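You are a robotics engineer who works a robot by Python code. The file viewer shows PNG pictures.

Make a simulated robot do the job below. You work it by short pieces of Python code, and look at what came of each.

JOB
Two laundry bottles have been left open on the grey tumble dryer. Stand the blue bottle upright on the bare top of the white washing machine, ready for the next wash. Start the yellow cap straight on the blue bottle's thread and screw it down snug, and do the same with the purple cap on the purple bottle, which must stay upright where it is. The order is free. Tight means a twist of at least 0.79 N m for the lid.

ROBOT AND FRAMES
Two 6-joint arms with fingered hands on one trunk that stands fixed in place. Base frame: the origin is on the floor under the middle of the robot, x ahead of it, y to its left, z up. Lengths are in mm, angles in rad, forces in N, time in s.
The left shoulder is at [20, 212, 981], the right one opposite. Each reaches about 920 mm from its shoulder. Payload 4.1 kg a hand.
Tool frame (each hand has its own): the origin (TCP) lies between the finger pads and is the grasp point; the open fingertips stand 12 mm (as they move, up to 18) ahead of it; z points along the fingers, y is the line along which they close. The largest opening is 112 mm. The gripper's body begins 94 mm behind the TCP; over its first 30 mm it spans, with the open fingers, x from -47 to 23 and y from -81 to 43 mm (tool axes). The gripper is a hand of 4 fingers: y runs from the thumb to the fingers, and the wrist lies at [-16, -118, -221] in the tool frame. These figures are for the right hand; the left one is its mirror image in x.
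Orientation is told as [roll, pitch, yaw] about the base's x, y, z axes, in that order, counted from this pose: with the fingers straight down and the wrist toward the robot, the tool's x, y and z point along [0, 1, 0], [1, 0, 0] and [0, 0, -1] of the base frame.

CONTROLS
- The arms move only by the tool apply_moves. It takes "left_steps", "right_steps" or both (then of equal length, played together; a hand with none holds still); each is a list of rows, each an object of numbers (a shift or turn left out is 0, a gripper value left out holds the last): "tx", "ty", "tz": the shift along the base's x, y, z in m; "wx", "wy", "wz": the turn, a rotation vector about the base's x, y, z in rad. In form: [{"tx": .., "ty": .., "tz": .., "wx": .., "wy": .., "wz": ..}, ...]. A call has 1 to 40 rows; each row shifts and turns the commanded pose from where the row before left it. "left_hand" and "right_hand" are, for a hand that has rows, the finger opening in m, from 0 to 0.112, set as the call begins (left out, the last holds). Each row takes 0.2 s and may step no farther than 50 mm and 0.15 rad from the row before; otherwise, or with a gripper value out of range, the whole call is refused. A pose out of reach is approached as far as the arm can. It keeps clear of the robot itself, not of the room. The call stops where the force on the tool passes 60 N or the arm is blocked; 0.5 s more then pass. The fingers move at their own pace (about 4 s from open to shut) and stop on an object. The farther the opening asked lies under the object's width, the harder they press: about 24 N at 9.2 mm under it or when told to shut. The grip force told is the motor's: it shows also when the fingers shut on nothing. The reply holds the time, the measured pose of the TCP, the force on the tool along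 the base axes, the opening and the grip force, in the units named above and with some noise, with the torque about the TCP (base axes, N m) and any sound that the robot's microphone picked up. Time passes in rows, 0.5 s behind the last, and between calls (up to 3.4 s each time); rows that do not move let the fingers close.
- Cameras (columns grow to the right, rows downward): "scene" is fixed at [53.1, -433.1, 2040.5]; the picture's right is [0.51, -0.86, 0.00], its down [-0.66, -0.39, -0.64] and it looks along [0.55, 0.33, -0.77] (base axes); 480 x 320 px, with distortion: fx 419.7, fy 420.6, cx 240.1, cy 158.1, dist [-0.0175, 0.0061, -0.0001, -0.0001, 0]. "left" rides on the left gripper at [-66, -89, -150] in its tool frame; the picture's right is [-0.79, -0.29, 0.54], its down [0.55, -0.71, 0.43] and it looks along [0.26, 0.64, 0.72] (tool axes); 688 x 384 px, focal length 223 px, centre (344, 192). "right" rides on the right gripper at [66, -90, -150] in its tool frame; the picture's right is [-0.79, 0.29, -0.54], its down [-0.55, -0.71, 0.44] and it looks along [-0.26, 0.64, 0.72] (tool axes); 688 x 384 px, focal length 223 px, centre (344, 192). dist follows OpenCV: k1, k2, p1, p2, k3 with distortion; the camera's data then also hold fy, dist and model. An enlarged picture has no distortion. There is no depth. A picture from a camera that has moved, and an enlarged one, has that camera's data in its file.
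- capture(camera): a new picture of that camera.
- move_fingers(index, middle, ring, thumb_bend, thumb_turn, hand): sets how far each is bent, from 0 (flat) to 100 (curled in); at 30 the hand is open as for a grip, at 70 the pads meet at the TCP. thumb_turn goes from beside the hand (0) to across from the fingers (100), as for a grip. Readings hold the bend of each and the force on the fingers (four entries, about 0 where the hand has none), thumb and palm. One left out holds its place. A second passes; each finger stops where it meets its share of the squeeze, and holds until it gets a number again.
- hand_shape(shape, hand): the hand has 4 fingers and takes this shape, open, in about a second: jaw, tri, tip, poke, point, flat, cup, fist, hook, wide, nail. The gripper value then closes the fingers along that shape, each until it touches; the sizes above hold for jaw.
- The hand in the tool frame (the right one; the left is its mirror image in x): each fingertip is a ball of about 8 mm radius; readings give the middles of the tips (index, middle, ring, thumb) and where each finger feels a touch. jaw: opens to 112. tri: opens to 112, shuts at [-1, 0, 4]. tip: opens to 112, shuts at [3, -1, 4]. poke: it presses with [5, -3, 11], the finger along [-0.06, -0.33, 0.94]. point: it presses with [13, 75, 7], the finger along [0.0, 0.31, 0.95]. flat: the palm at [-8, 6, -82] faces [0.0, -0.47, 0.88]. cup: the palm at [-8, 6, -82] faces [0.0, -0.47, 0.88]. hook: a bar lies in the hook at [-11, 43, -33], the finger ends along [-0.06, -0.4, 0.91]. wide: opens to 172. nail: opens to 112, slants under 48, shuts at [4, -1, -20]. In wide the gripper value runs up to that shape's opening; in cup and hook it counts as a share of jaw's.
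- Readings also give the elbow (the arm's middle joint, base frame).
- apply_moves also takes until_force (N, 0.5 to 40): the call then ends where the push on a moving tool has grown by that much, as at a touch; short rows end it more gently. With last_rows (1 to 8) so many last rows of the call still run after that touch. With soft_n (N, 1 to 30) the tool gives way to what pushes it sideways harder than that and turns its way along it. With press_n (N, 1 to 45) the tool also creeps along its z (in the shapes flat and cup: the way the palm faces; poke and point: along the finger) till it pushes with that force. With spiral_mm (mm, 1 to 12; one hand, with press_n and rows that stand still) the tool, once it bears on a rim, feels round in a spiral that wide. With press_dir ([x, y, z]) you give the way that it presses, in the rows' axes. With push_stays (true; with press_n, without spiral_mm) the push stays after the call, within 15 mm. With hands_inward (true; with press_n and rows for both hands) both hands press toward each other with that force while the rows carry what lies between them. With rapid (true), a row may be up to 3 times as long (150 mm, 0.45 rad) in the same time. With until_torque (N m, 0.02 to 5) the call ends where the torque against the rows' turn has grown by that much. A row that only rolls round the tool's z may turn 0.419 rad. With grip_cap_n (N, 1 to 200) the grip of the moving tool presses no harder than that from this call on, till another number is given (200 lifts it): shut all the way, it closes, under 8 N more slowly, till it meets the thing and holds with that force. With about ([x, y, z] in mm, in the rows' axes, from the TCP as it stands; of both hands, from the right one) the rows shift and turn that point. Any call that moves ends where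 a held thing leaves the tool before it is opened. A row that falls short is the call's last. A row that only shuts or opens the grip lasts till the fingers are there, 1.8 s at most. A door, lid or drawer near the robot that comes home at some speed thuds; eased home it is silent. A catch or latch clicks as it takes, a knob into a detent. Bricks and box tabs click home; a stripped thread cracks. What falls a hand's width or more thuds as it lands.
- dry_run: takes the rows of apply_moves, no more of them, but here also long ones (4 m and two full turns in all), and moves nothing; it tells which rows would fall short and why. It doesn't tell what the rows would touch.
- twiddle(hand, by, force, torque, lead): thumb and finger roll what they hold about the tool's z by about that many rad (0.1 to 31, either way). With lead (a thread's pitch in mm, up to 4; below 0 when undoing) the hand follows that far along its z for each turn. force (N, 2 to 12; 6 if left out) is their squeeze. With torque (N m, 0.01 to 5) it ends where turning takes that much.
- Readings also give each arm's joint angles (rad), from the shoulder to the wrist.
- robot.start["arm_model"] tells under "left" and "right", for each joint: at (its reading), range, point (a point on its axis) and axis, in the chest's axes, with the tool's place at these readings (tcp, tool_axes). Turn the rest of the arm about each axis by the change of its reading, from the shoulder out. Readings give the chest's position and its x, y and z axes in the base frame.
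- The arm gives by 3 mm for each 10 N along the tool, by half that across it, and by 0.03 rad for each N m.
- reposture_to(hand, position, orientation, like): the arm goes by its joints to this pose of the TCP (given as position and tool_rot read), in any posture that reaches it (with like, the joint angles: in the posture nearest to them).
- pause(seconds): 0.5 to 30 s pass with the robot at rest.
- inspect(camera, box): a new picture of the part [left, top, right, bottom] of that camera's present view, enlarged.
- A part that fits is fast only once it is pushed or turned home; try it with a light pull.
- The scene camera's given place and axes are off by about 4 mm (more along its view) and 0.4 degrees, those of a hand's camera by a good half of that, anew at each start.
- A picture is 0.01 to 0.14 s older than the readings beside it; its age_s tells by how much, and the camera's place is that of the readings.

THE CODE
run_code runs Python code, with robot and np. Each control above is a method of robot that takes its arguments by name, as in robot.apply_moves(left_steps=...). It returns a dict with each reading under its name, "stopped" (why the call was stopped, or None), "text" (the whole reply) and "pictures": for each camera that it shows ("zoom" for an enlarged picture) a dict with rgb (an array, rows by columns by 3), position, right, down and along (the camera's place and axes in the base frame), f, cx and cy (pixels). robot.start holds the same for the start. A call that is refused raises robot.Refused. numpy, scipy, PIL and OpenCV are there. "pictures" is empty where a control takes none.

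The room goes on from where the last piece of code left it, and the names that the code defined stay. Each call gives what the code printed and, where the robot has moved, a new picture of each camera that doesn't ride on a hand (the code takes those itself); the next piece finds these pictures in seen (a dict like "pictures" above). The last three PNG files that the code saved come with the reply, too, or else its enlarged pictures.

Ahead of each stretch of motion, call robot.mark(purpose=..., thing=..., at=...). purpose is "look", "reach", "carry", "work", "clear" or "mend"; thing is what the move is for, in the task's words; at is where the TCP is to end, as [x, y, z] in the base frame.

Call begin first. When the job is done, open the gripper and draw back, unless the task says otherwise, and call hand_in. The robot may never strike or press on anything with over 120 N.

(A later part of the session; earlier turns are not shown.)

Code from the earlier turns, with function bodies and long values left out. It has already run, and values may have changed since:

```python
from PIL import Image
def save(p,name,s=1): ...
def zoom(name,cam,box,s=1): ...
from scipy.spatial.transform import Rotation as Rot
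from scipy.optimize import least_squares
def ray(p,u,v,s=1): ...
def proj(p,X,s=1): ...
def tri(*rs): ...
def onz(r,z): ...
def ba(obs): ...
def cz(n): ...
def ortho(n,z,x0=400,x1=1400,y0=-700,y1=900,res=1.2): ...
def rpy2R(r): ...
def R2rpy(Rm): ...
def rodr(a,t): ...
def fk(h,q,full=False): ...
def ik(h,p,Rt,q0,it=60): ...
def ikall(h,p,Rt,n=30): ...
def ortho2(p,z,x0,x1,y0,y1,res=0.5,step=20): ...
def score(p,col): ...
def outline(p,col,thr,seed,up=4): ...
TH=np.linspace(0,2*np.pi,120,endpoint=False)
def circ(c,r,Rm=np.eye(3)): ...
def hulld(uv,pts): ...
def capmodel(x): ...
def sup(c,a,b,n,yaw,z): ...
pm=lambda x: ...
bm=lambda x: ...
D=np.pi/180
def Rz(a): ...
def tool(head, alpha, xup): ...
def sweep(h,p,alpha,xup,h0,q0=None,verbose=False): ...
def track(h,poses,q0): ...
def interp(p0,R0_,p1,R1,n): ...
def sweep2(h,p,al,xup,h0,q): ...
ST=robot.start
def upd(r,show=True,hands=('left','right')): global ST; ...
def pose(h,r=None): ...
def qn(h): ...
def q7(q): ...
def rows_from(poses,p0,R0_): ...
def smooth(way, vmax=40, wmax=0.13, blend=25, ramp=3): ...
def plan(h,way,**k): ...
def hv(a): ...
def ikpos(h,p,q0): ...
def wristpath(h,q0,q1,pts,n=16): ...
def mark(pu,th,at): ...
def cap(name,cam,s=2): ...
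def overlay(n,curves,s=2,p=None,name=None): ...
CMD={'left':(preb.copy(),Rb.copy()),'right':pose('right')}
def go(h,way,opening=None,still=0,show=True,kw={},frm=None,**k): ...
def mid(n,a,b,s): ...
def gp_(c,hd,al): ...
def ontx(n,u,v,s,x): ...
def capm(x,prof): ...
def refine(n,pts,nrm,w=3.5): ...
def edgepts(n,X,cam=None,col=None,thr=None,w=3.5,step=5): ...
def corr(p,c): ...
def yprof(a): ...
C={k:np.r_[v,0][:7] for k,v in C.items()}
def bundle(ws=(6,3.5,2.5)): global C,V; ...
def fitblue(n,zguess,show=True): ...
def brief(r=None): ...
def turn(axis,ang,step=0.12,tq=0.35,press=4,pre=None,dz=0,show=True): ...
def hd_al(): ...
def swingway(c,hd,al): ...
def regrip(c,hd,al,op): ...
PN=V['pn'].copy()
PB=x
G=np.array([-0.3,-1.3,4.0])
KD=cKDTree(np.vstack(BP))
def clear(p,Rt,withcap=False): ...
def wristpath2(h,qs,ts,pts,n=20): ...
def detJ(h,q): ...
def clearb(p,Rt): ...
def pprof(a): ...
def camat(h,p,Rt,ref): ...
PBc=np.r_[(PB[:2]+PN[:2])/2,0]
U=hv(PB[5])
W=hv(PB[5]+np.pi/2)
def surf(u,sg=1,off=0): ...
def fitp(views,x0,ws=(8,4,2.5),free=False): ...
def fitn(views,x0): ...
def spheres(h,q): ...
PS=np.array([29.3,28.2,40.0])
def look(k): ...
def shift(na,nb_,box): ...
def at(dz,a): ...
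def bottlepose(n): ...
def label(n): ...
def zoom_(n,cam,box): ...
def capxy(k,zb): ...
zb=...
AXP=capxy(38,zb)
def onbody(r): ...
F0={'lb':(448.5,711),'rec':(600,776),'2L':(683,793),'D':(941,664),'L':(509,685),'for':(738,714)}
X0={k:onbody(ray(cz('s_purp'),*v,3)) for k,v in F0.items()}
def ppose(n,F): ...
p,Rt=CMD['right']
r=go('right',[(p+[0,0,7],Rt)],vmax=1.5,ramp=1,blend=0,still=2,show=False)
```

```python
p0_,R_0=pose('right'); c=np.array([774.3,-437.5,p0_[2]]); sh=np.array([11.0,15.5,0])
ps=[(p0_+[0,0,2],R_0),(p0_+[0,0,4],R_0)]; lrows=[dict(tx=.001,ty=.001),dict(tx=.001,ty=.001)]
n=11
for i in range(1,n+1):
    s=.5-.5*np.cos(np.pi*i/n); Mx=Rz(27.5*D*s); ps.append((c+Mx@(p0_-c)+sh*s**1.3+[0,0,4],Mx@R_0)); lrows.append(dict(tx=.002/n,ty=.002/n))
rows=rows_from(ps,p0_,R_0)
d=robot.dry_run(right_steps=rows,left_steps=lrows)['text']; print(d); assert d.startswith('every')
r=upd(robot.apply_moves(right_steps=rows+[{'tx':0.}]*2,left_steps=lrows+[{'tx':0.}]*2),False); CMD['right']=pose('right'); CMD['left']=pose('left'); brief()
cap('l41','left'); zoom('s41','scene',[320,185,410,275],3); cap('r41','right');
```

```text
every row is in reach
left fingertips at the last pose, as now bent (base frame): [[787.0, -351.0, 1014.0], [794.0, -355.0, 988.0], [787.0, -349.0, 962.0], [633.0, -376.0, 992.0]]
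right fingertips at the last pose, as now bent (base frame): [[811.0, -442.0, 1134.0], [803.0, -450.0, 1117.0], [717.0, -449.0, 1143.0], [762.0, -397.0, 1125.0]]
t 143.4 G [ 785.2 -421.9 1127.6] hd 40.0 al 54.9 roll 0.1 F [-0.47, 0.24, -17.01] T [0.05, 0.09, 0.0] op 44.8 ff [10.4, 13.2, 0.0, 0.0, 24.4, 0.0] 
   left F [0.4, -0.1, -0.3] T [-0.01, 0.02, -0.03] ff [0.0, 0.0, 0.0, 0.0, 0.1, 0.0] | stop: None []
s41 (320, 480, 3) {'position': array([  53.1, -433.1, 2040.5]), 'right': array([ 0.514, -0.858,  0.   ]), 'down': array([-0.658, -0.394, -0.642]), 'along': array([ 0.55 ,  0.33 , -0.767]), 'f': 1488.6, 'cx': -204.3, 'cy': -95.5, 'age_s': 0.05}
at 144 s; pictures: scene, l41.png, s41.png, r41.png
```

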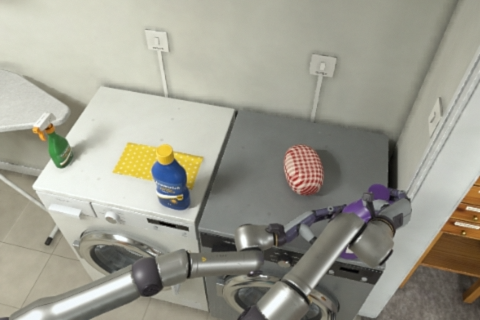

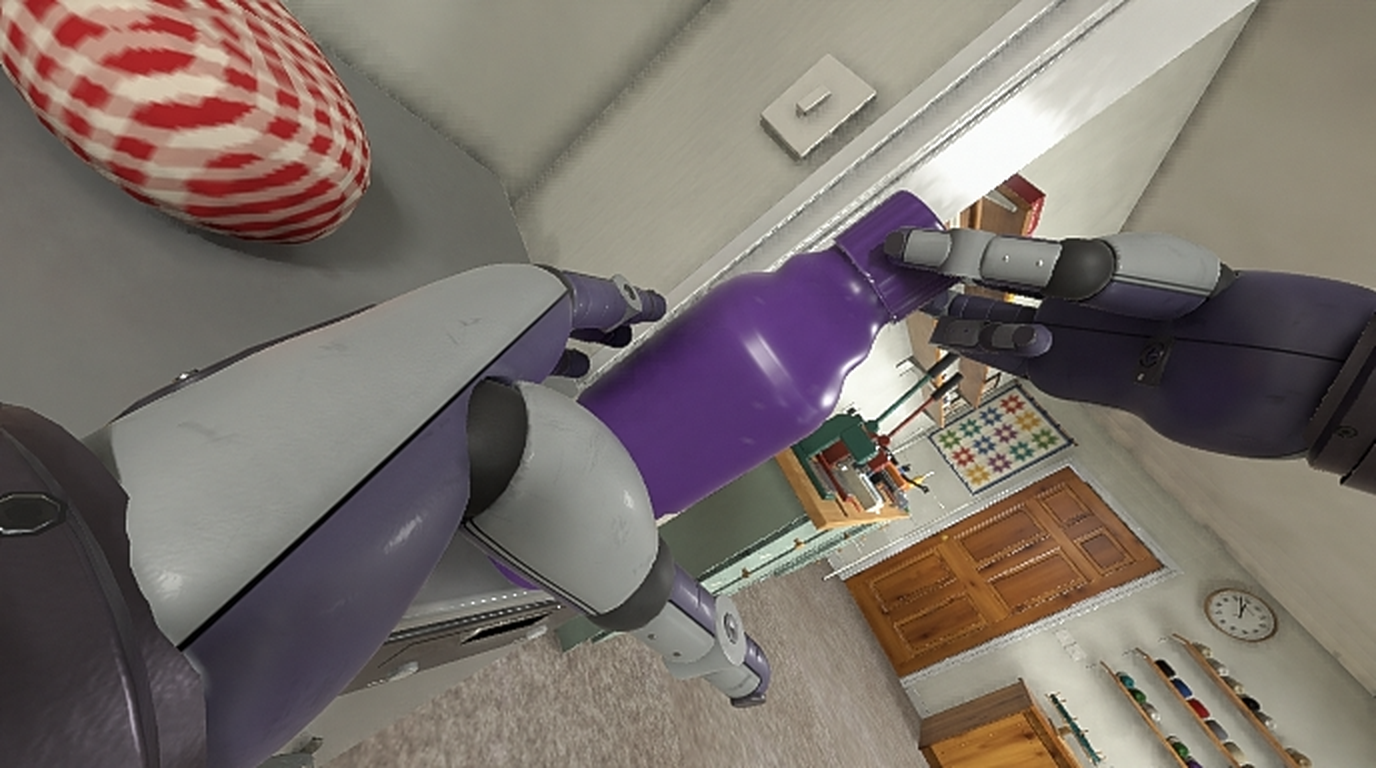

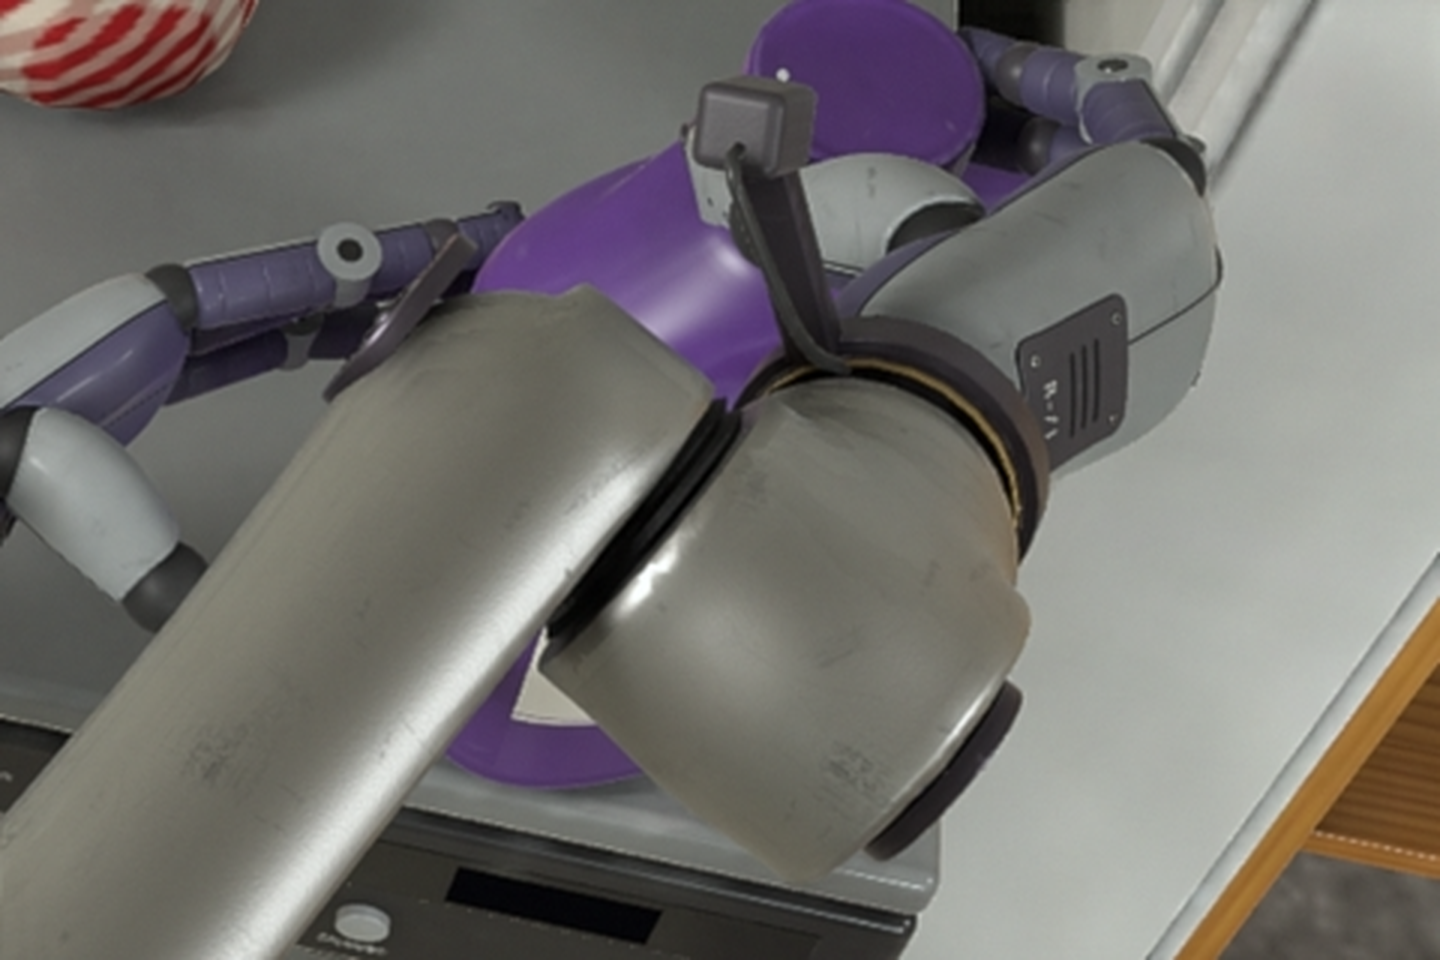

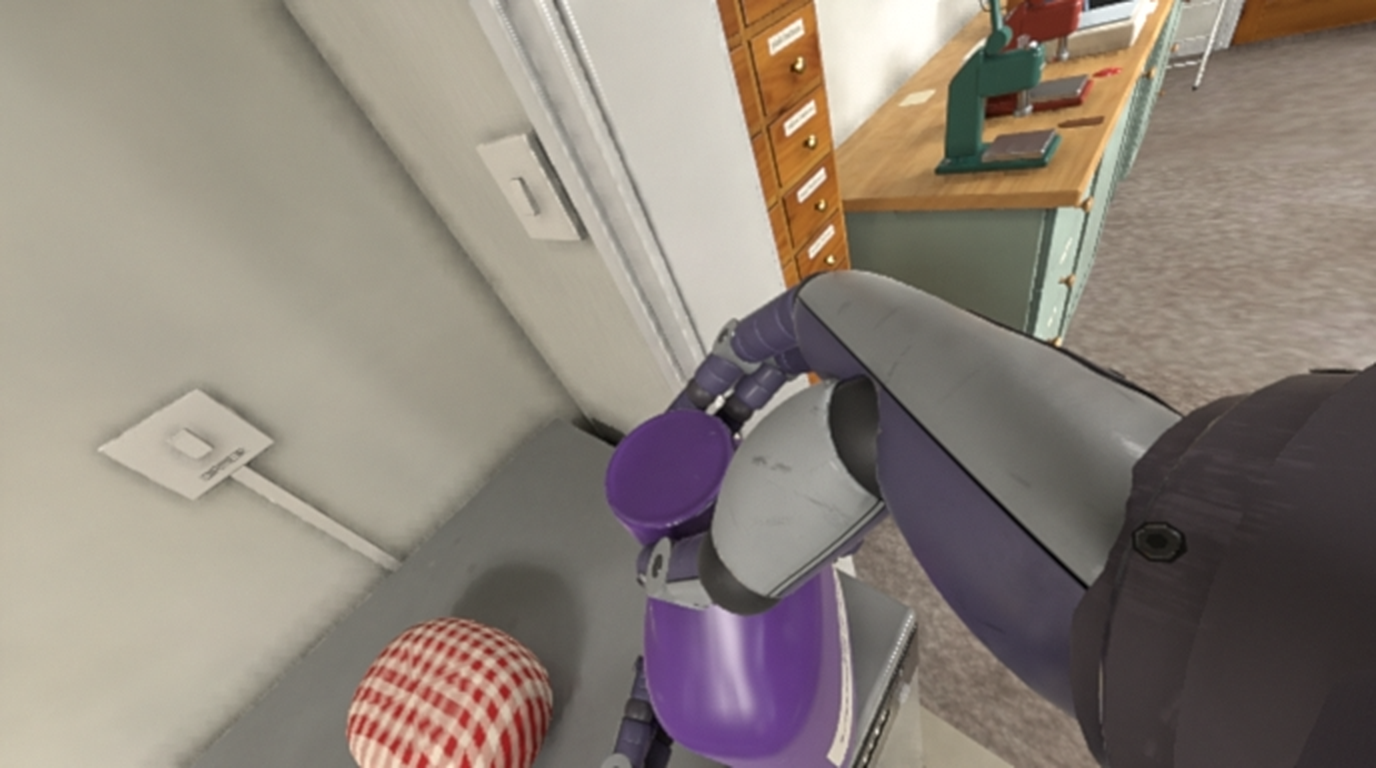

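```python
import inspect as _ins
brief()
print(CMD)
print(ST['text'] if 'text' in ST else ST.keys())
```

```text
t 143.4 G [ 785.2 -421.9 1127.6] hd 40.0 al 54.9 roll 0.1 F [-0.47, 0.24, -17.01] T [0.05, 0.09, 0.0] op 44.8 ff [10.4, 13.2, 0.0, 0.0, 24.4, 0.0] 
   left F [0.4, -0.1, -0.3] T [-0.01, 0.02, -0.03] ff [0.0, 0.0, 0.0, 0.0, 0.1, 0.0] | stop: None []
{'left': (array([ 695.6, -370.6,  997.5]), array([[ 0.001,  0.997,  0.071],
       [ 0.039,  0.071, -0.997],
       [-0.999,  0.004, -0.039]])), 'right': (array([ 783.7, -424.9, 1130.1]), array([[ 0.439,  0.643,  0.627],
       [ 0.37 , -0.766,  0.526],
       [ 0.819,  0.001, -0.574]]))}
time: 143.4
left_position: [695.6, -370.6, 997.5]
left_tool_rot: [-1.532, -0.004, 0.071]
left_contact_force: [0.4, -0.1, -0.3]
left_mean force: [-0.01, 0.21, 0.06]
left_ft_torque: [-0.01, 0.02, -0.03]
left_opening: 143.2
left_grasp_force: 0.1
left_shape: fingers
left_bend: [11.0, 12.0, 12.0, 27.0, 100.0]
left_finger forces: [0.0, 0.0, 0.0, 0.0, 0.1, 0.0]
left_fingertips: [[-15.7, 92.3, -13.5], [11.1, 99.2, -5.6], [37.6, 91.9, -12.7], [5.6, -64.0, 2.3]]
left_joint angles: [-0.661, 1.518, 0.0, 0.641, -0.473, -0.326, 1.716]
left_elbow: [314.8, -5.6, 1042.6]
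right_position: [783.7, -424.9, 1130.1]
right_tool_rot: [0.959, -0.001, -0.872]
right_contact_force: [-0.7, 1.1, -17.0]
right_mean force: [-0.47, 0.24, -17.01]
right_ft_torque: [0.05, 0.09, 0.0]
right_opening: 44.8
right_grasp_force: 23.6
right_shape: tri
right_bend: [53.0, 53.0, 100.0, 58.0, 100.0]
right_finger forces: [10.4, 13.2, 0.0, 0.0, 24.4, 0.0]
right_fingertips: [[8.5, 30.7, 4.8], [-10.4, 32.4, 5.2], [-26.6, -24.3, -62.5], [-3.6, -35.0, 3.1]]
right_touch: [[6.9, 26.3, 2.8], [-10.8, 27.2, 4.6], -, [-4.1, -29.2, 2.6]]
right_joint angles: [0.14, 0.766, 0.0, 0.649, -0.127, 0.59, 0.922]
right_elbow: [301.1, -333.0, 1197.0]
left joints allow a turn about the tool's z of: [0.349, -0.175]
right joints allow a turn about the tool's z of: [0.175, -0.873]
chest position: [-0.2, 0.5, 980.5]
chest axes: [[1.0, 0.0, -0.0004], [0.0, 1.0, 0.0002], [0.0004, -0.0002, 1.0]]
at 144 s; pictures: none, as the robot has not moved
```

```python
_=zoom('s80','scene',[320,160,430,280]); _=cap('l80','left',1); _=cap('r80','right',1)
```

```text
s80 (320, 480, 3) {'position': array([  53.1, -433.1, 2040.5]), 'right': array([ 0.514, -0.858,  0.   ]), 'down': array([-0.658, -0.394, -0.642]), 'along': array([ 0.55 ,  0.33 , -0.767]), 'f': 1116.4, 'cx': -120.2, 'cy': -5.1, 'age_s': 0.05}
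at 144 s; pictures: s80.png, l80.png, r80.png
```

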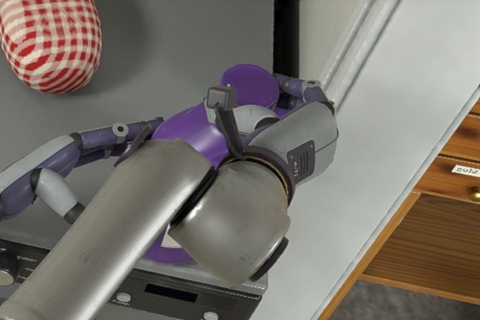

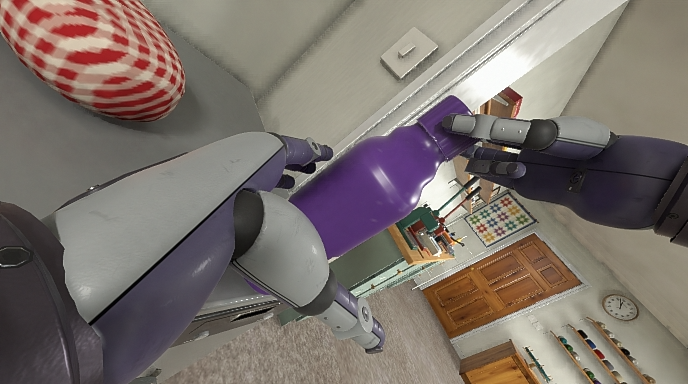

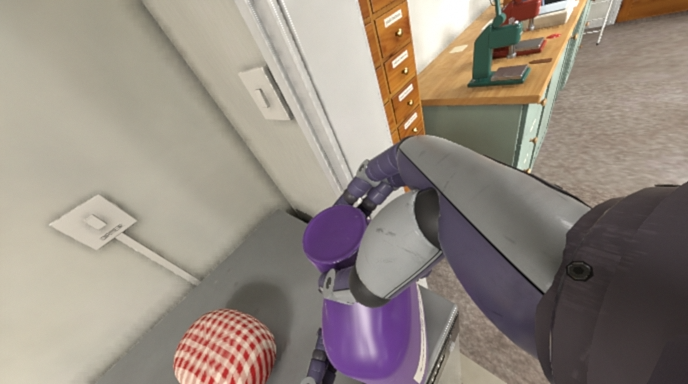

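```python
p,Rr=CMD['right']
mark('mend','purple bottle',p+[0,0,-12])
r=upd(robot.apply_moves(right_steps=[{'tz':-.0015}]*8+[{'tx':0.}]*2),False); CMD['right']=(p+[0,0,-12],Rr) if not r['stopped'] else pose('right')
brief()
```

```text
t 145.7 G [ 785.  -421.3 1119.8] hd 40.0 al 54.9 roll 0.2 F [1.38, -1.01, -6.3] T [0.07, 0.16, 0.0] op 45.1 ff [12.5, 12.6, 0.0, 0.0, 23.0, 0.1] 
   left F [-0.3, 0.6, 0.7] T [0.03, 0.03, 0.0] ff [0.0, 0.0, 0.0, 0.0, 0.0, 0.0] | stop: None []
at 146 s; pictures: scene
```

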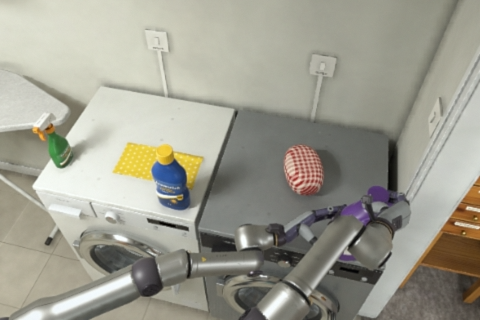

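```python
p,Rr=CMD['right']
r=upd(robot.apply_moves(right_steps=[{'tz':-.0015}]*3+[{'tx':0.}]*2),False); CMD['right']=(p+[0,0,-4.5],Rr) if not r['stopped'] else pose('right')
brief(); print(CMD['right'][0],pose('right')[0])
_=zoom('s81','scene',[320,160,430,280]); _=zoom('l81','left',[250,90,490,300]); _=zoom('r81','right',[270,260,450,384])
```

```text
t 146.9 G [ 783.2 -422.5 1118. ] hd 39.8 al 55.3 roll 0.3 F [2.96, -1.33, 0.01] T [0.15, 0.14, 0.0] op 45.1 ff [12.8, 13.9, 0.0, 0.0, 23.5, 0.0] 
   left F [0.3, -0.2, 0.5] T [0.0, -0.04, 0.03] ff [0.0, 0.1, 0.0, 0.0, 0.1, 0.0] | stop: None []
[ 783.7 -424.9 1113.6] [ 781.6 -425.5 1120.5]
s81 (320, 480, 3) {'position': array([  53.1, -433.1, 2040.5]), 'right': array([ 0.514, -0.858,  0.   ]), 'down': array([-0.658, -0.394, -0.642]), 'along': array([ 0.55 ,  0.33 , -0.767]), 'f': 1116.4, 'cx': -120.2, 'cy': -5.1, 'age_s': 0.041}
l81 (384, 688, 3) {'position': array([ 597. , -229.7, 1070. ]), 'right': array([-0.246, -0.588,  0.771]), 'down': array([-0.679, -0.463, -0.57 ]), 'along': array([ 0.692, -0.663, -0.285]), 'f': 407.6, 'cx': 296.5, 'cy': 186.5, 'age_s': 0.039}
r81 (384, 688, 3) {'position': array([ 658.1, -411.9, 1260.1]), 'right': array([-0.504, -0.794, -0.341]), 'down': array([-0.419,  0.57 , -0.707]), 'along': array([ 0.755, -0.213, -0.62 ]), 'f': 690.3, 'cx': 294.5, 'cy': -210.6, 'age_s': 0.036}
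at 147 s; pictures: scene, s81.png, l81.png, r81.png
```

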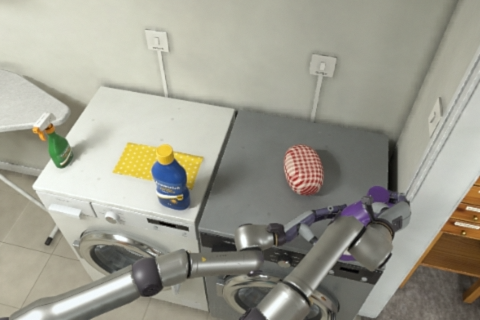

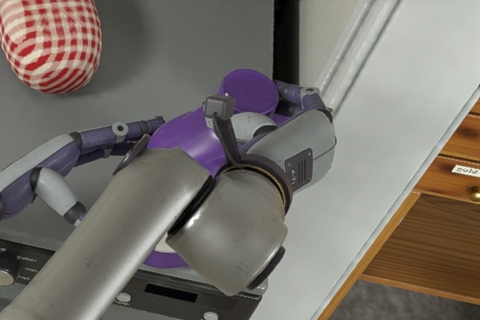

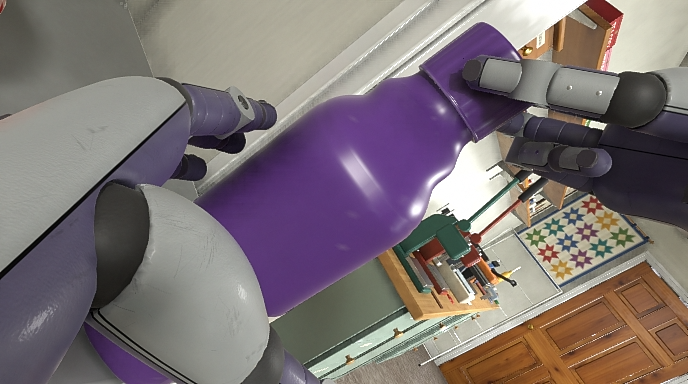

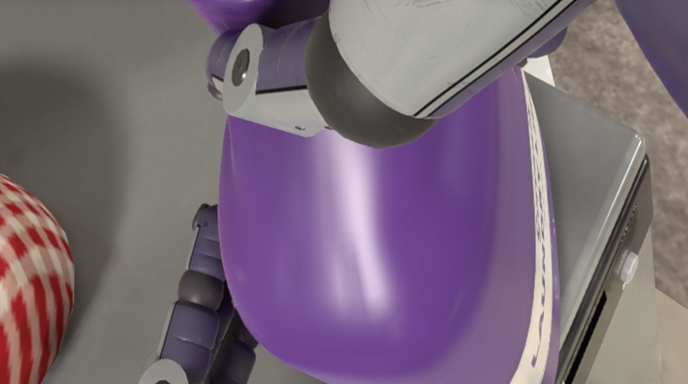

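```python
CMD['right']=pose('right')
pl,Rl=CMD['left']; d=np.array([-.62,-.79,0])*4
mark('reach','purple bottle',pl+d)
L=[{'tx':d[0]/2000,'ty':d[1]/2000}]*2+[{'tx':0.}]*2
Rr_=[{'tx':.0009,'ty':-.0002,'tz':-.0005}]*2+[{'tx':0.}]*2
print(robot.dry_run(left_steps=L,right_steps=Rr_)['text'])
r=upd(robot.apply_moves(left_steps=L,right_steps=Rr_),False); CMD['left']=(pl+d,Rl); CMD['right']=pose('right')
brief(); print(ST['left_position'],ST['left_mean force'],ST['left_joint angles'])
_=zoom('l82','left',[250,90,490,300]); _=zoom('r82','right',[270,260,450,384])
```

```text
every row is in reach
left fingertips at the last pose, as now bent (base frame): [[785.0, -354.0, 1014.0], [792.0, -359.0, 988.0], [785.0, -352.0, 962.0], [630.0, -380.0, 992.0]]
right fingertips at the last pose, as now bent (base frame): [[813.0, -442.0, 1116.0], [805.0, -450.0, 1100.0], [719.0, -449.0, 1125.0], [764.0, -397.0, 1108.0]]
t 147.8 G [ 785.1 -422.5 1118.5] hd 39.8 al 55.2 roll 0.3 F [2.79, -1.27, 2.58] T [0.16, 0.22, -0.03] op 45.2 ff [12.7, 14.1, 0.1, 0.0, 23.5, 0.1] 
   left F [-0.3, -0.1, 0.4] T [0.0, 0.01, 0.0] ff [0.0, 0.0, 0.0, 0.1, 0.0, 0.0] | stop: None []
[694.3, -372.0, 999.3] [0.05, -0.14, 0.12] [-0.665, 1.515, 0.0, 0.644, -0.461, -0.328, 1.705]
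l82 (384, 688, 3) {'position': array([ 592.6, -231.9, 1070.9]), 'right': array([-0.245, -0.589,  0.77 ]), 'down': array([-0.679, -0.463, -0.57 ]), 'along': array([ 0.692, -0.663, -0.286]), 'f': 407.6, 'cx': 296.5, 'cy': 186.5, 'age_s': 0.036}
r82 (384, 688, 3) {'position': array([ 660.1, -412.4, 1258.8]), 'right': array([-0.503, -0.792, -0.346]), 'down': array([-0.419,  0.573, -0.704]), 'along': array([ 0.756, -0.209, -0.62 ]), 'f': 690.3, 'cx': 294.5, 'cy': -210.6, 'age_s': 0.034}
at 148 s; pictures: scene, l82.png, r82.png
```

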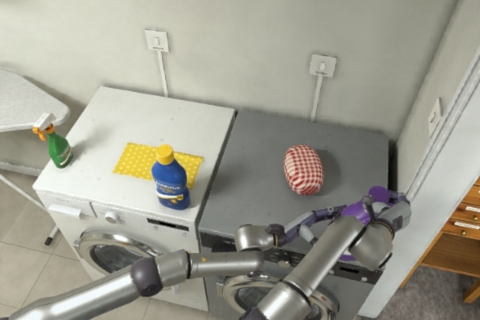

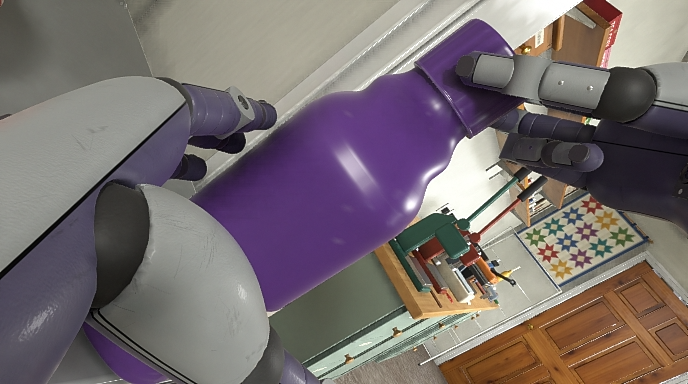

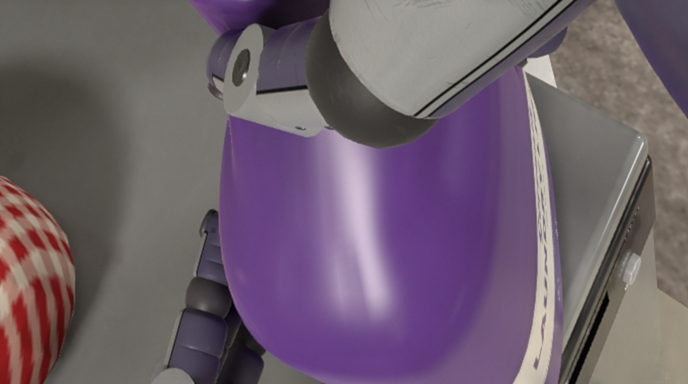

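```python
print(PB,PS,PN,G,C)
print(KD.data.shape, np.unique(KD.data[:,2].round())[:80])
```

```text
[ 776.768 -432.566   80.256   45.17     3.112   -1.041] [29.3 28.2 40. ] [ 779.186 -432.476 1101.089] [-0.3 -1.3  4. ] {'s': array([ 0.218,  0.196, -0.635, -0.003,  0.002, -0.003, -0.001]), 'l': array([-0.569, -1.585,  3.136, -0.   , -0.003, -0.001,  0.001]), 'r': array([ 0.796, -0.208, -5.866,  0.002, -0.002,  0.002, -0.002])}
(6120, 3) [ 850.  856.  862.  868.  874.  880.  886.  892.  898.  904.  910.  916.  922.  928.  934.  940.  946.  952.  958.  964.  970.  976.  982.  988.
  994. 1000. 1006. 1012. 1018. 1024. 1030. 1036. 1042. 1048. 1054. 1056. 1061. 1066. 1071. 1076. 1081. 1086. 1091. 1096. 1100. 1105. 1110. 1115.
 1120. 1125. 1130.]
at 148 s; pictures: none, as the robot has not moved
```

```python
zoom_('l83','left',[230,80,500,310]); zoom_('r83','right',[270,190,450,384]); zoom_('s83','scene',[325,170,420,275])
body0=pm(np.r_[0,0,PB[2:5],0])-[0,0,848]
body0=np.vstack([sup([0,0],PB[2]-4,PB[3]-4,PB[4],0,0),sup([0,0],PB[2],PB[3],PB[4],0,8),sup([0,0],PB[2],PB[3],PB[4],0,175)])
cap0=capm([0,0,1094.7-848,0,0],pprof(PS))
def place(X,x):
    Rm=Rot.from_rotvec([x[4],x[5],0]).as_matrix()@Rz(x[3]); return (X-[0,0,268])@Rm.T+[x[0],x[1],x[2]]
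x=np.array([785,-422.5,1116,-46.6*D,0,0])
for n in ('l83','r83','s83'):
    overlay(n,[place(body0,x),place(cap0,x)],2,name=n+'o')
```

```text
at 148 s; pictures: l83o.png, r83o.png, s83o.png
```

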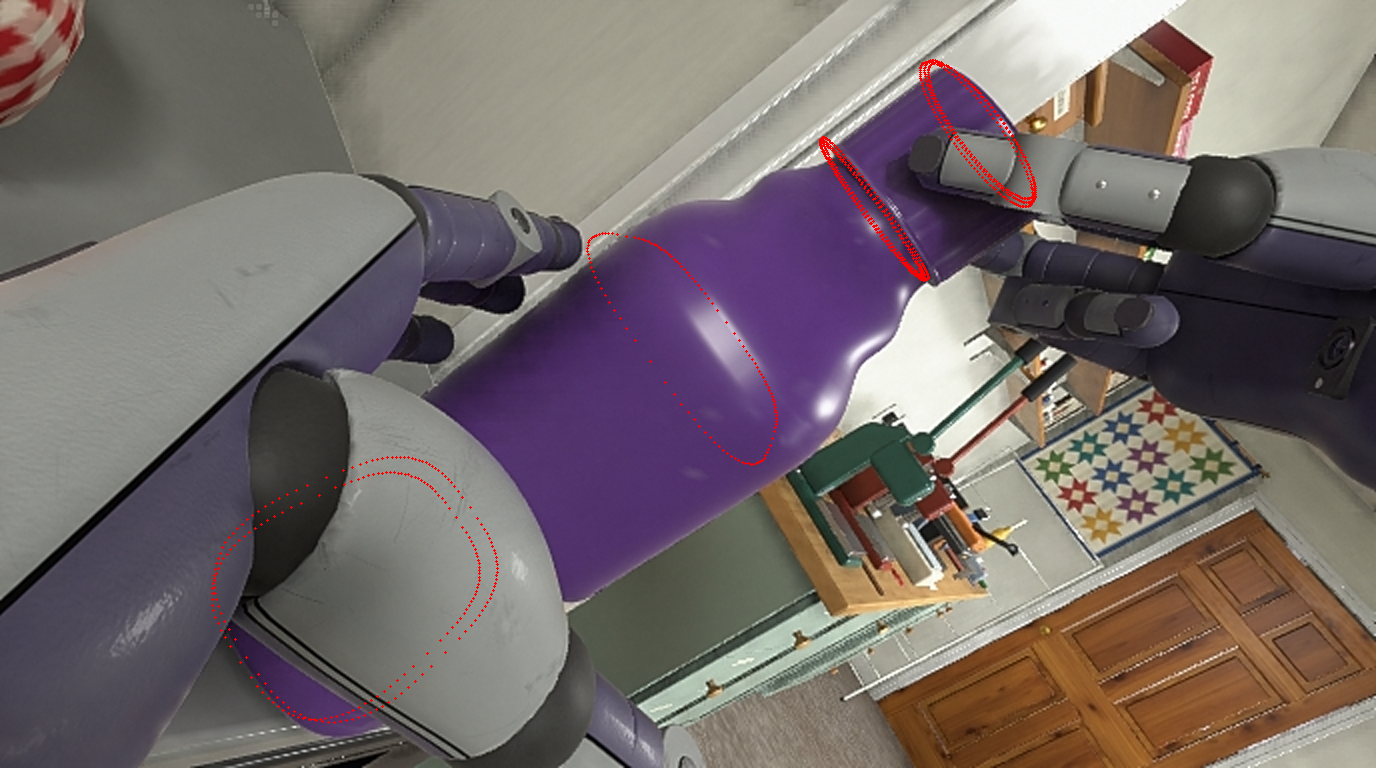

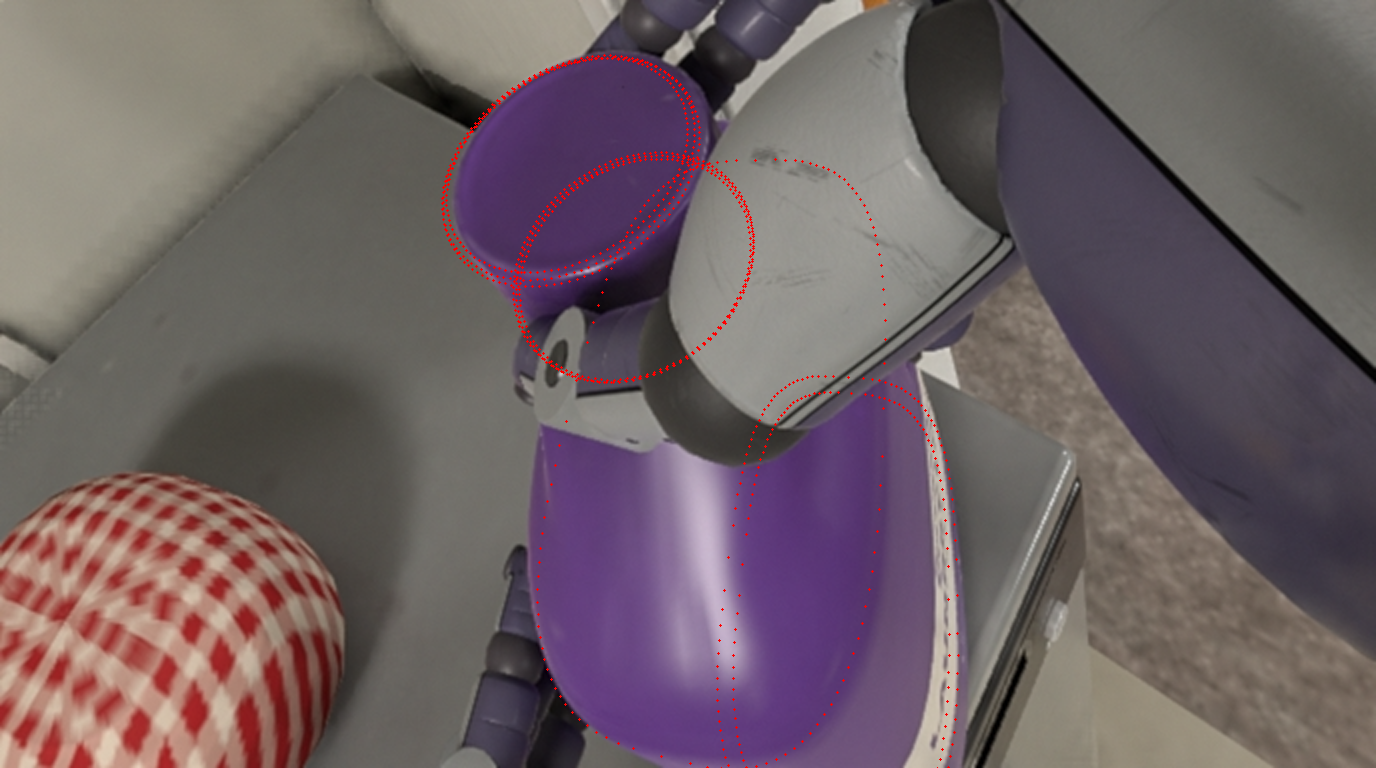

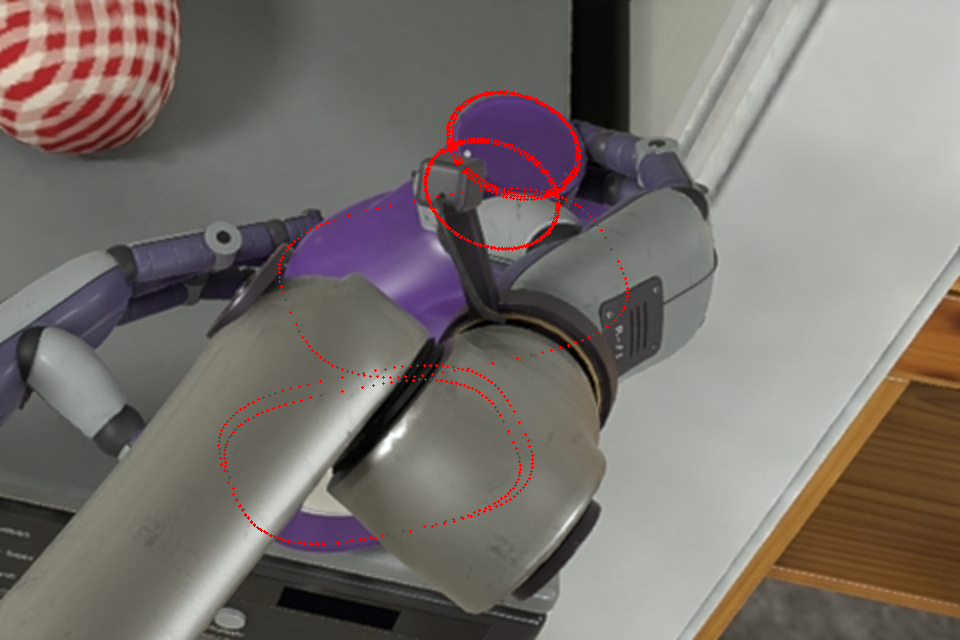

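```python
def seg(n,a,b,k,w=3):
    a=np.array(a,float)/2;b=np.array(b,float)/2; pts=a+(b-a)*np.linspace(0,1,k)[:,None]; T=(b-a)/np.linalg.norm(b-a)
    return refine(n,pts,np.tile([T[1],-T[0]],(k,1)),w)
EB={'l83':np.vstack([seg('l83',(445,382),(585,266),14),seg('l83',(595,590),(790,473),14),seg('l83',(238,662),(268,705),4,4),seg('l83',(300,730),(360,732),5,4)]),
    'r83':np.vstack([seg('r83',(968,700),(961,580),8)]),
    's83':np.vstack([seg('s83',(292,550),(370,548),8)])}
x=np.array([785,-423.5,1116,-46.6*D,0,0])
for w in (6,3):
    EC={n:edgepts(n,place(cap0,x),col='p',thr=.08,w=w,step=4) for n in EB}
    def res(x):
        out=[hulld(proj(cz(n),place(body0,x)),EB[n])*({'l83':.6,'r83':.7,'s83':1}[n]) for n in EB]+[hulld(proj(cz(n),place(cap0,x)),EC[n])*({'l83':.6,'r83':.25,'s83':1}[n]) for n in EC if len(EC[n])]
        return np.concatenate(out+[[3*(place(body0,x)[:,2].min()-848)]])
    s=least_squares(res,x,loss='soft_l1',f_scale=.7,x_scale=[1,1,1,.02,.01,.01]); x=s.x
    print(x[:3].round(1),(x[3:]/D).round(2),'base',place(np.array([[0,0,0.]]),x).round(1),np.median(np.abs(s.fun)),np.abs(s.fun).max())
cov=np.linalg.inv(s.jac.T@s.jac); print(np.sqrt(np.diag(cov))*[1,1,1,57,57,57])
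XP=x.copy()
for n in ('l83','r83','s83'):
    overlay(n,[place(body0,x),place(cap0,x)],2,name=n+'o')
```

```text
[ 783.  -425.4 1117.4] [-39.25   0.85  -0.15] base [[ 783.7 -421.4  849.4]] 0.26786200815502603 5.249160277739236
[ 782.8 -425.5 1117.5] [-39.5    0.85  -0.18] base [[ 783.7 -421.5  849.5]] 0.297822469787446 3.7457326418143566
[0.272 0.184 0.229 0.674 0.149 0.154]
at 148 s; pictures: l83o.png, r83o.png, s83o.png
```

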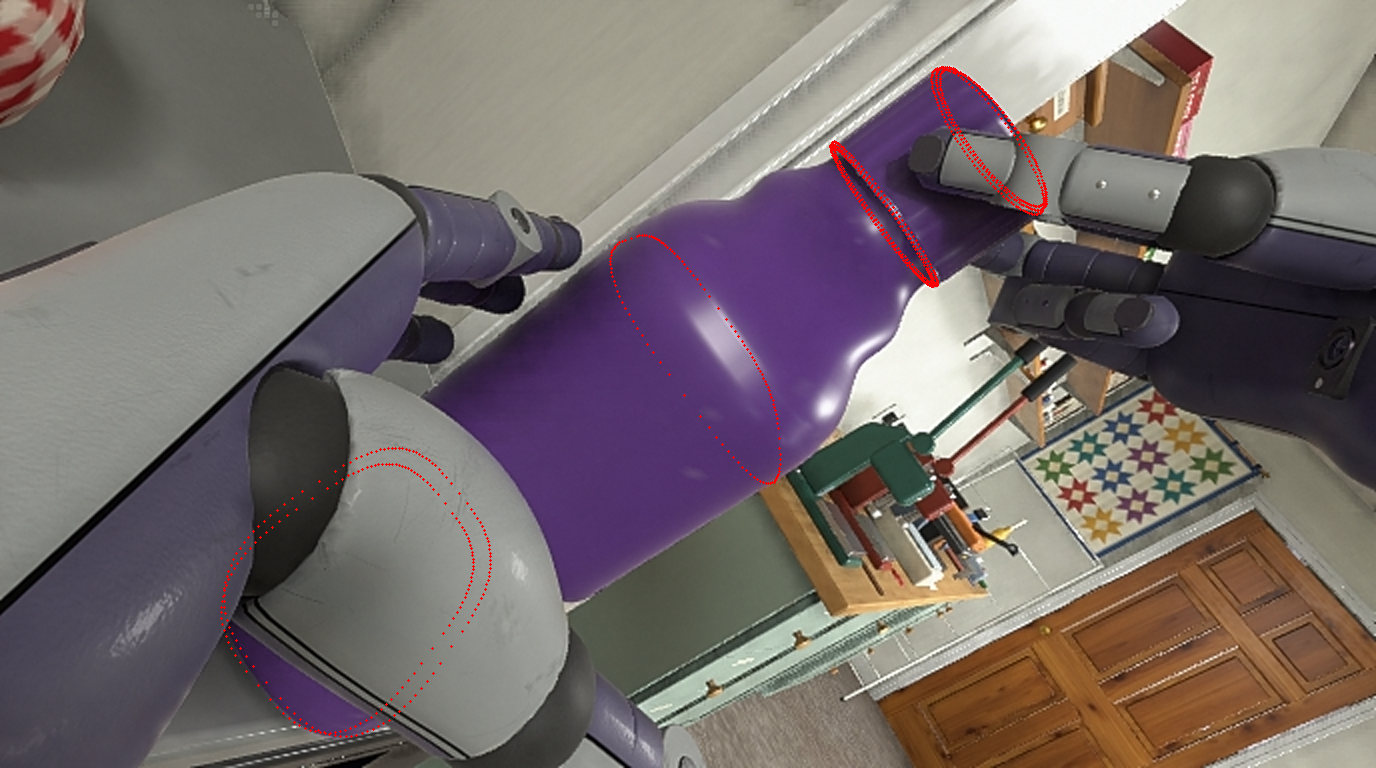

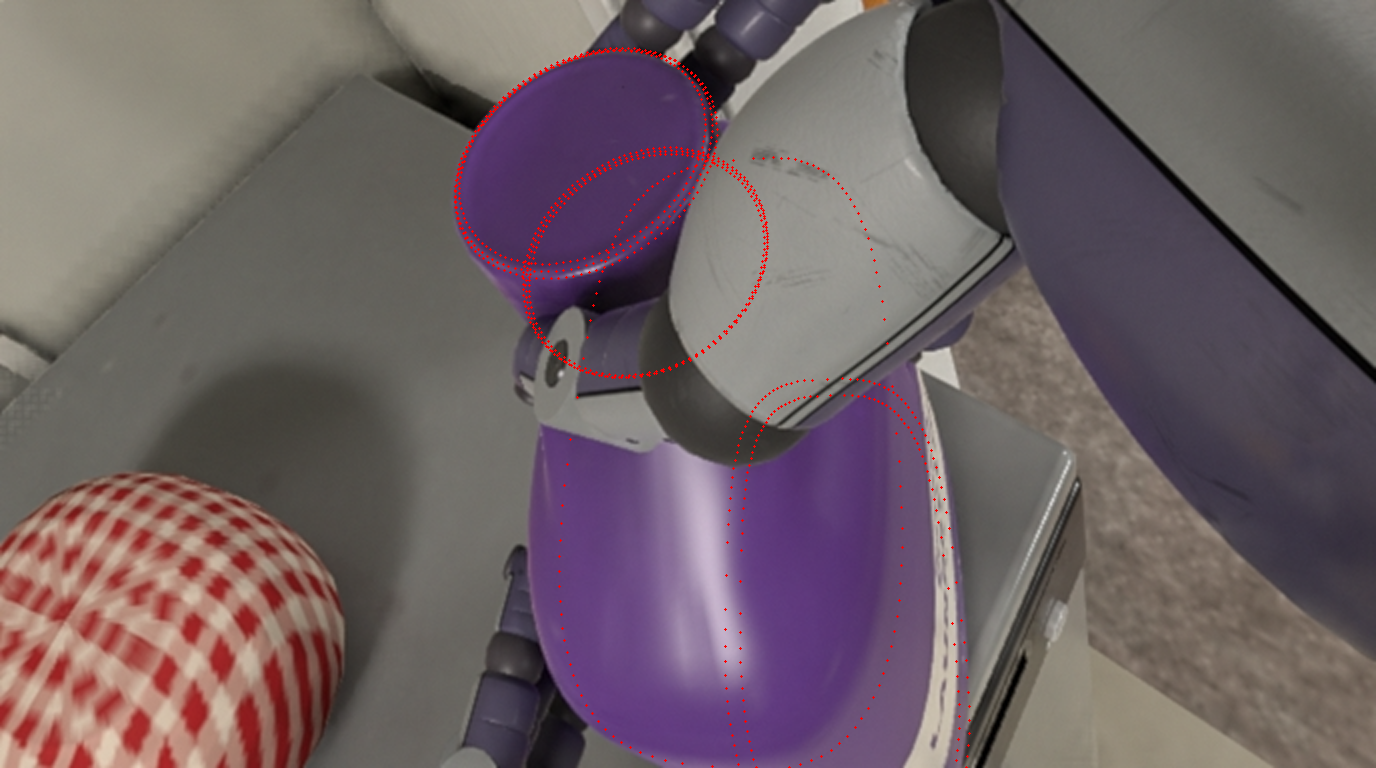

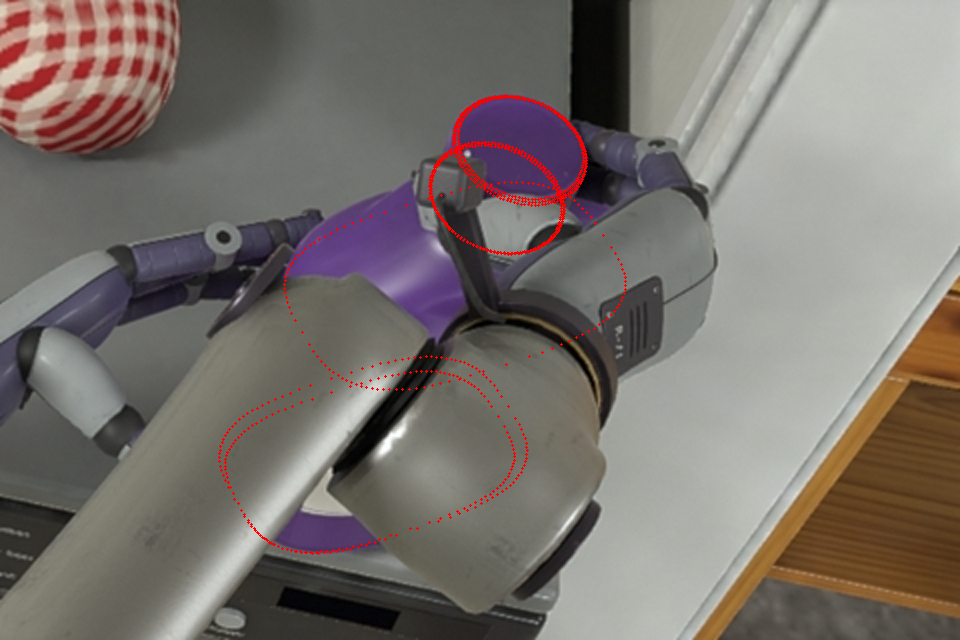

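```python
def fitpose(k,x0,show=False):
    ns=('l%d'%k,'r%d'%k,'s%d'%k)
    zoom_(ns[0],'left',[230,80,500,310]); zoom_(ns[1],'right',[270,190,450,384]); zoom_(ns[2],'scene',[325,170,420,275])
    x=np.array(x0,float); wb={'l':.6,'r':.5,'s':1}; wc={'l':.6,'r':.25,'s':1}
    for w in (8,5,3):
        EC={n:edgepts(n,place(cap0,x),col='p',thr=.08,w=w,step=4) for n in ns}
        EB={}
        for n in ns:
            e=edgepts(n,place(body0,x),col='p',thr=.07,w=w,step=5)
            if len(e):
                top=proj(cz(n),place(body0,x)[-len(TH):]); dd=np.min(np.linalg.norm(e[:,None]-top[None],axis=2),axis=1); e=e[dd>10]
            EB[n]=e
        def res(x):
            out=[hulld(proj(cz(n),place(body0,x)),EB[n])*wb[n[0]] for n in EB if len(EB[n])]+[hulld(proj(cz(n),place(cap0,x)),EC[n])*wc[n[0]] for n in EC if len(EC[n])]
            return np.concatenate(out+[[3*(place(body0,x)[:,2].min()-848)],[(x[3]-x0[3])*5]])
        s=least_squares(res,x,loss='soft_l1',f_scale=.7,x_scale=[1,1,1,.02,.01,.01]); x=s.x
    print('cap',x[:3].round(1),'yaw,tilts',(x[3:]/D).round(2),'base',place(np.array([[0,0,0.]]),x).round(1),'res',np.median(np.abs(s.fun)).round(2),[len(e) for e in EB.values()])
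    if show:
        for n in ns: overlay(n,[place(body0,x),place(cap0,x)[::3]],1,name=n+'o')
    return x
AXP=np.array([783.8,-424.3])
mark('work','purple cap',pose('right')[0])
r=turn(AXP,-18*D,step=.045,tq=.85,press=7)
print(ST['left_touch'] if 'left_touch' in ST else None, ST['left_bend'],ST['left_position'])
XP=fitpose(84,XP+[0,0,0,-9*D,0,0],True)
```

```text
t 149.7 G [ 783.7 -421.9 1120.5] hd 22.2 al 55.1 roll -0.5 F [-1.8, -0.9, -10.4] T [0.43, 0.3, 0.07] op 45.4 ff [11.3, 13.8, 0.0, 0.0, 24.5, 0.0] 
   left F [0.1, -0.1, 0.2] T [0.0, 0.01, 0.02] ff [0.0, 0.4, 0.1, 0.1, 0.1, 0.0] | stop: None []
[None, [9.1, 94.2, -2.6], None, None] [8.0, 12.0, 12.0, 28.0, 100.0] [694.5, -372.2, 999.1]
cap [ 779.8 -423.5 1118.6] yaw,tilts [-53.37  -0.36   0.86] base [[ 775.8 -425.2  850.6]] res 0.44 [59, 7, 19]
at 150 s; pictures: scene, l84o.png, r84o.png, s84o.png
```

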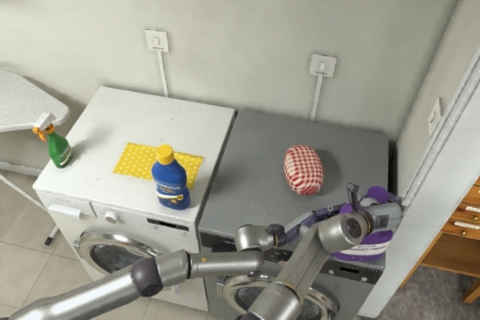

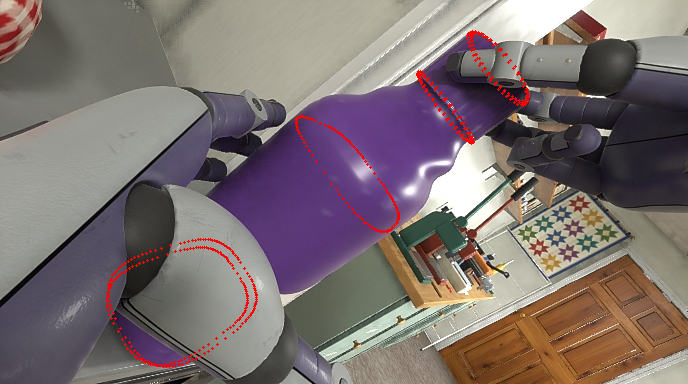

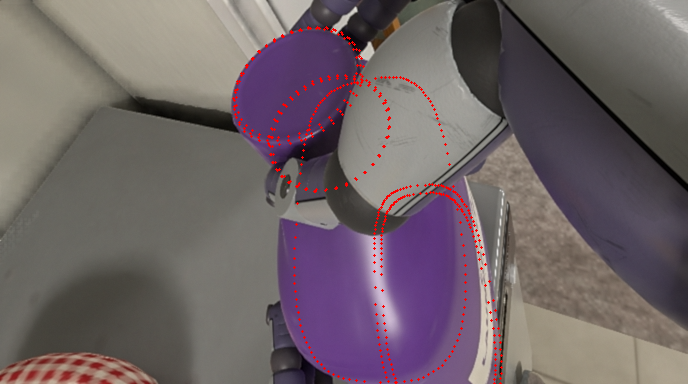

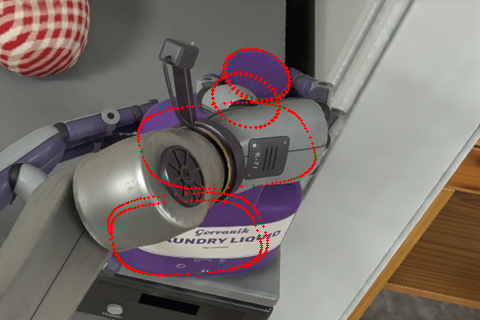

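```python
print(r['text'])
_=zoom('s85','scene',[320,185,410,275],3)
print(X0)
overlay('s84',[place(body0,XP),place(cap0,XP)[::3]],3,name='s84o')
```

```text
time: 149.7
left_position: [694.5, -372.2, 999.1]
left_tool_rot: [-1.532, -0.004, 0.071]
left_contact_force: [0.1, -0.1, 0.2]
left_ft_torque: [0.0, 0.01, 0.02]
left_opening: 148.3
left_grasp_force: 0.5
left_shape: fingers
left_bend: [8.0, 12.0, 12.0, 28.0, 100.0]
left_finger forces: [0.0, 0.4, 0.1, 0.1, 0.1, 0.0]
left_fingertips: [[-15.7, 97.0, -16.7], [11.1, 99.2, -5.6], [37.6, 91.9, -12.7], [5.6, -64.0, 2.3]]
left_touch: [-, [9.1, 94.2, -2.6], -, -]
left_joint angles: [-0.665, 1.515, 0.0, 0.644, -0.461, -0.326, 1.705]
left_elbow: [315.3, -9.9, 1045.4]
right_position: [781.3, -424.3, 1123.0]
right_tool_rot: [0.962, 0.008, -1.184]
right_contact_force: [-1.8, -0.9, -10.4]
right_ft_torque: [0.43, 0.3, 0.07]
right_opening: 45.4
right_grasp_force: 24.6
right_shape: tri
right_bend: [53.0, 53.0, 100.0, 58.0, 100.0]
right_finger forces: [11.3, 13.8, 0.0, 0.0, 24.5, 0.0]
right_fingertips: [[9.3, 30.8, 4.3], [-10.4, 32.4, 5.2], [-26.6, -24.3, -62.5], [-6.2, -34.9, 3.0]]
right_touch: [[7.8, 25.9, 2.2], [-12.0, 26.3, 4.5], -, [-6.4, -30.1, 3.0]]
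right_joint angles: [0.11, 0.634, 0.0, 1.192, -1.302, 0.372, 2.246]
right_elbow: [266.9, -332.9, 1230.7]
right joints allow a turn about the tool's z of: [0.349, 0.0]
chest position: [-0.4, 0.6, 980.5]
chest axes: [[1.0, 0.0, -0.0002], [0.0, 1.0, 0.0002], [0.0002, -0.0002, 1.0]]
s85 (320, 480, 3) {'position': array([  53.1, -433.1, 2040.5]), 'right': array([ 0.514, -0.858,  0.   ]), 'down': array([-0.658, -0.394, -0.642]), 'along': array([ 0.55 ,  0.33 , -0.767]), 'f': 1488.6, 'cx': -204.3, 'cy': -95.5, 'age_s': 0.035}
{'lb': array([ 714.549, -390.721,  892.05 ]), 'rec': array([ 727.345, -434.729,  875.546]), '2L': array([ 739.983, -456.964,  866.241]), 'D': array([ 774.202, -502.747,  932.857]), 'L': array([ 715.105, -403.056,  918.959]), 'for': array([ 742.149, -460.635,  914.59 ])}
at 150 s; pictures: s85.png, s84o.png
```

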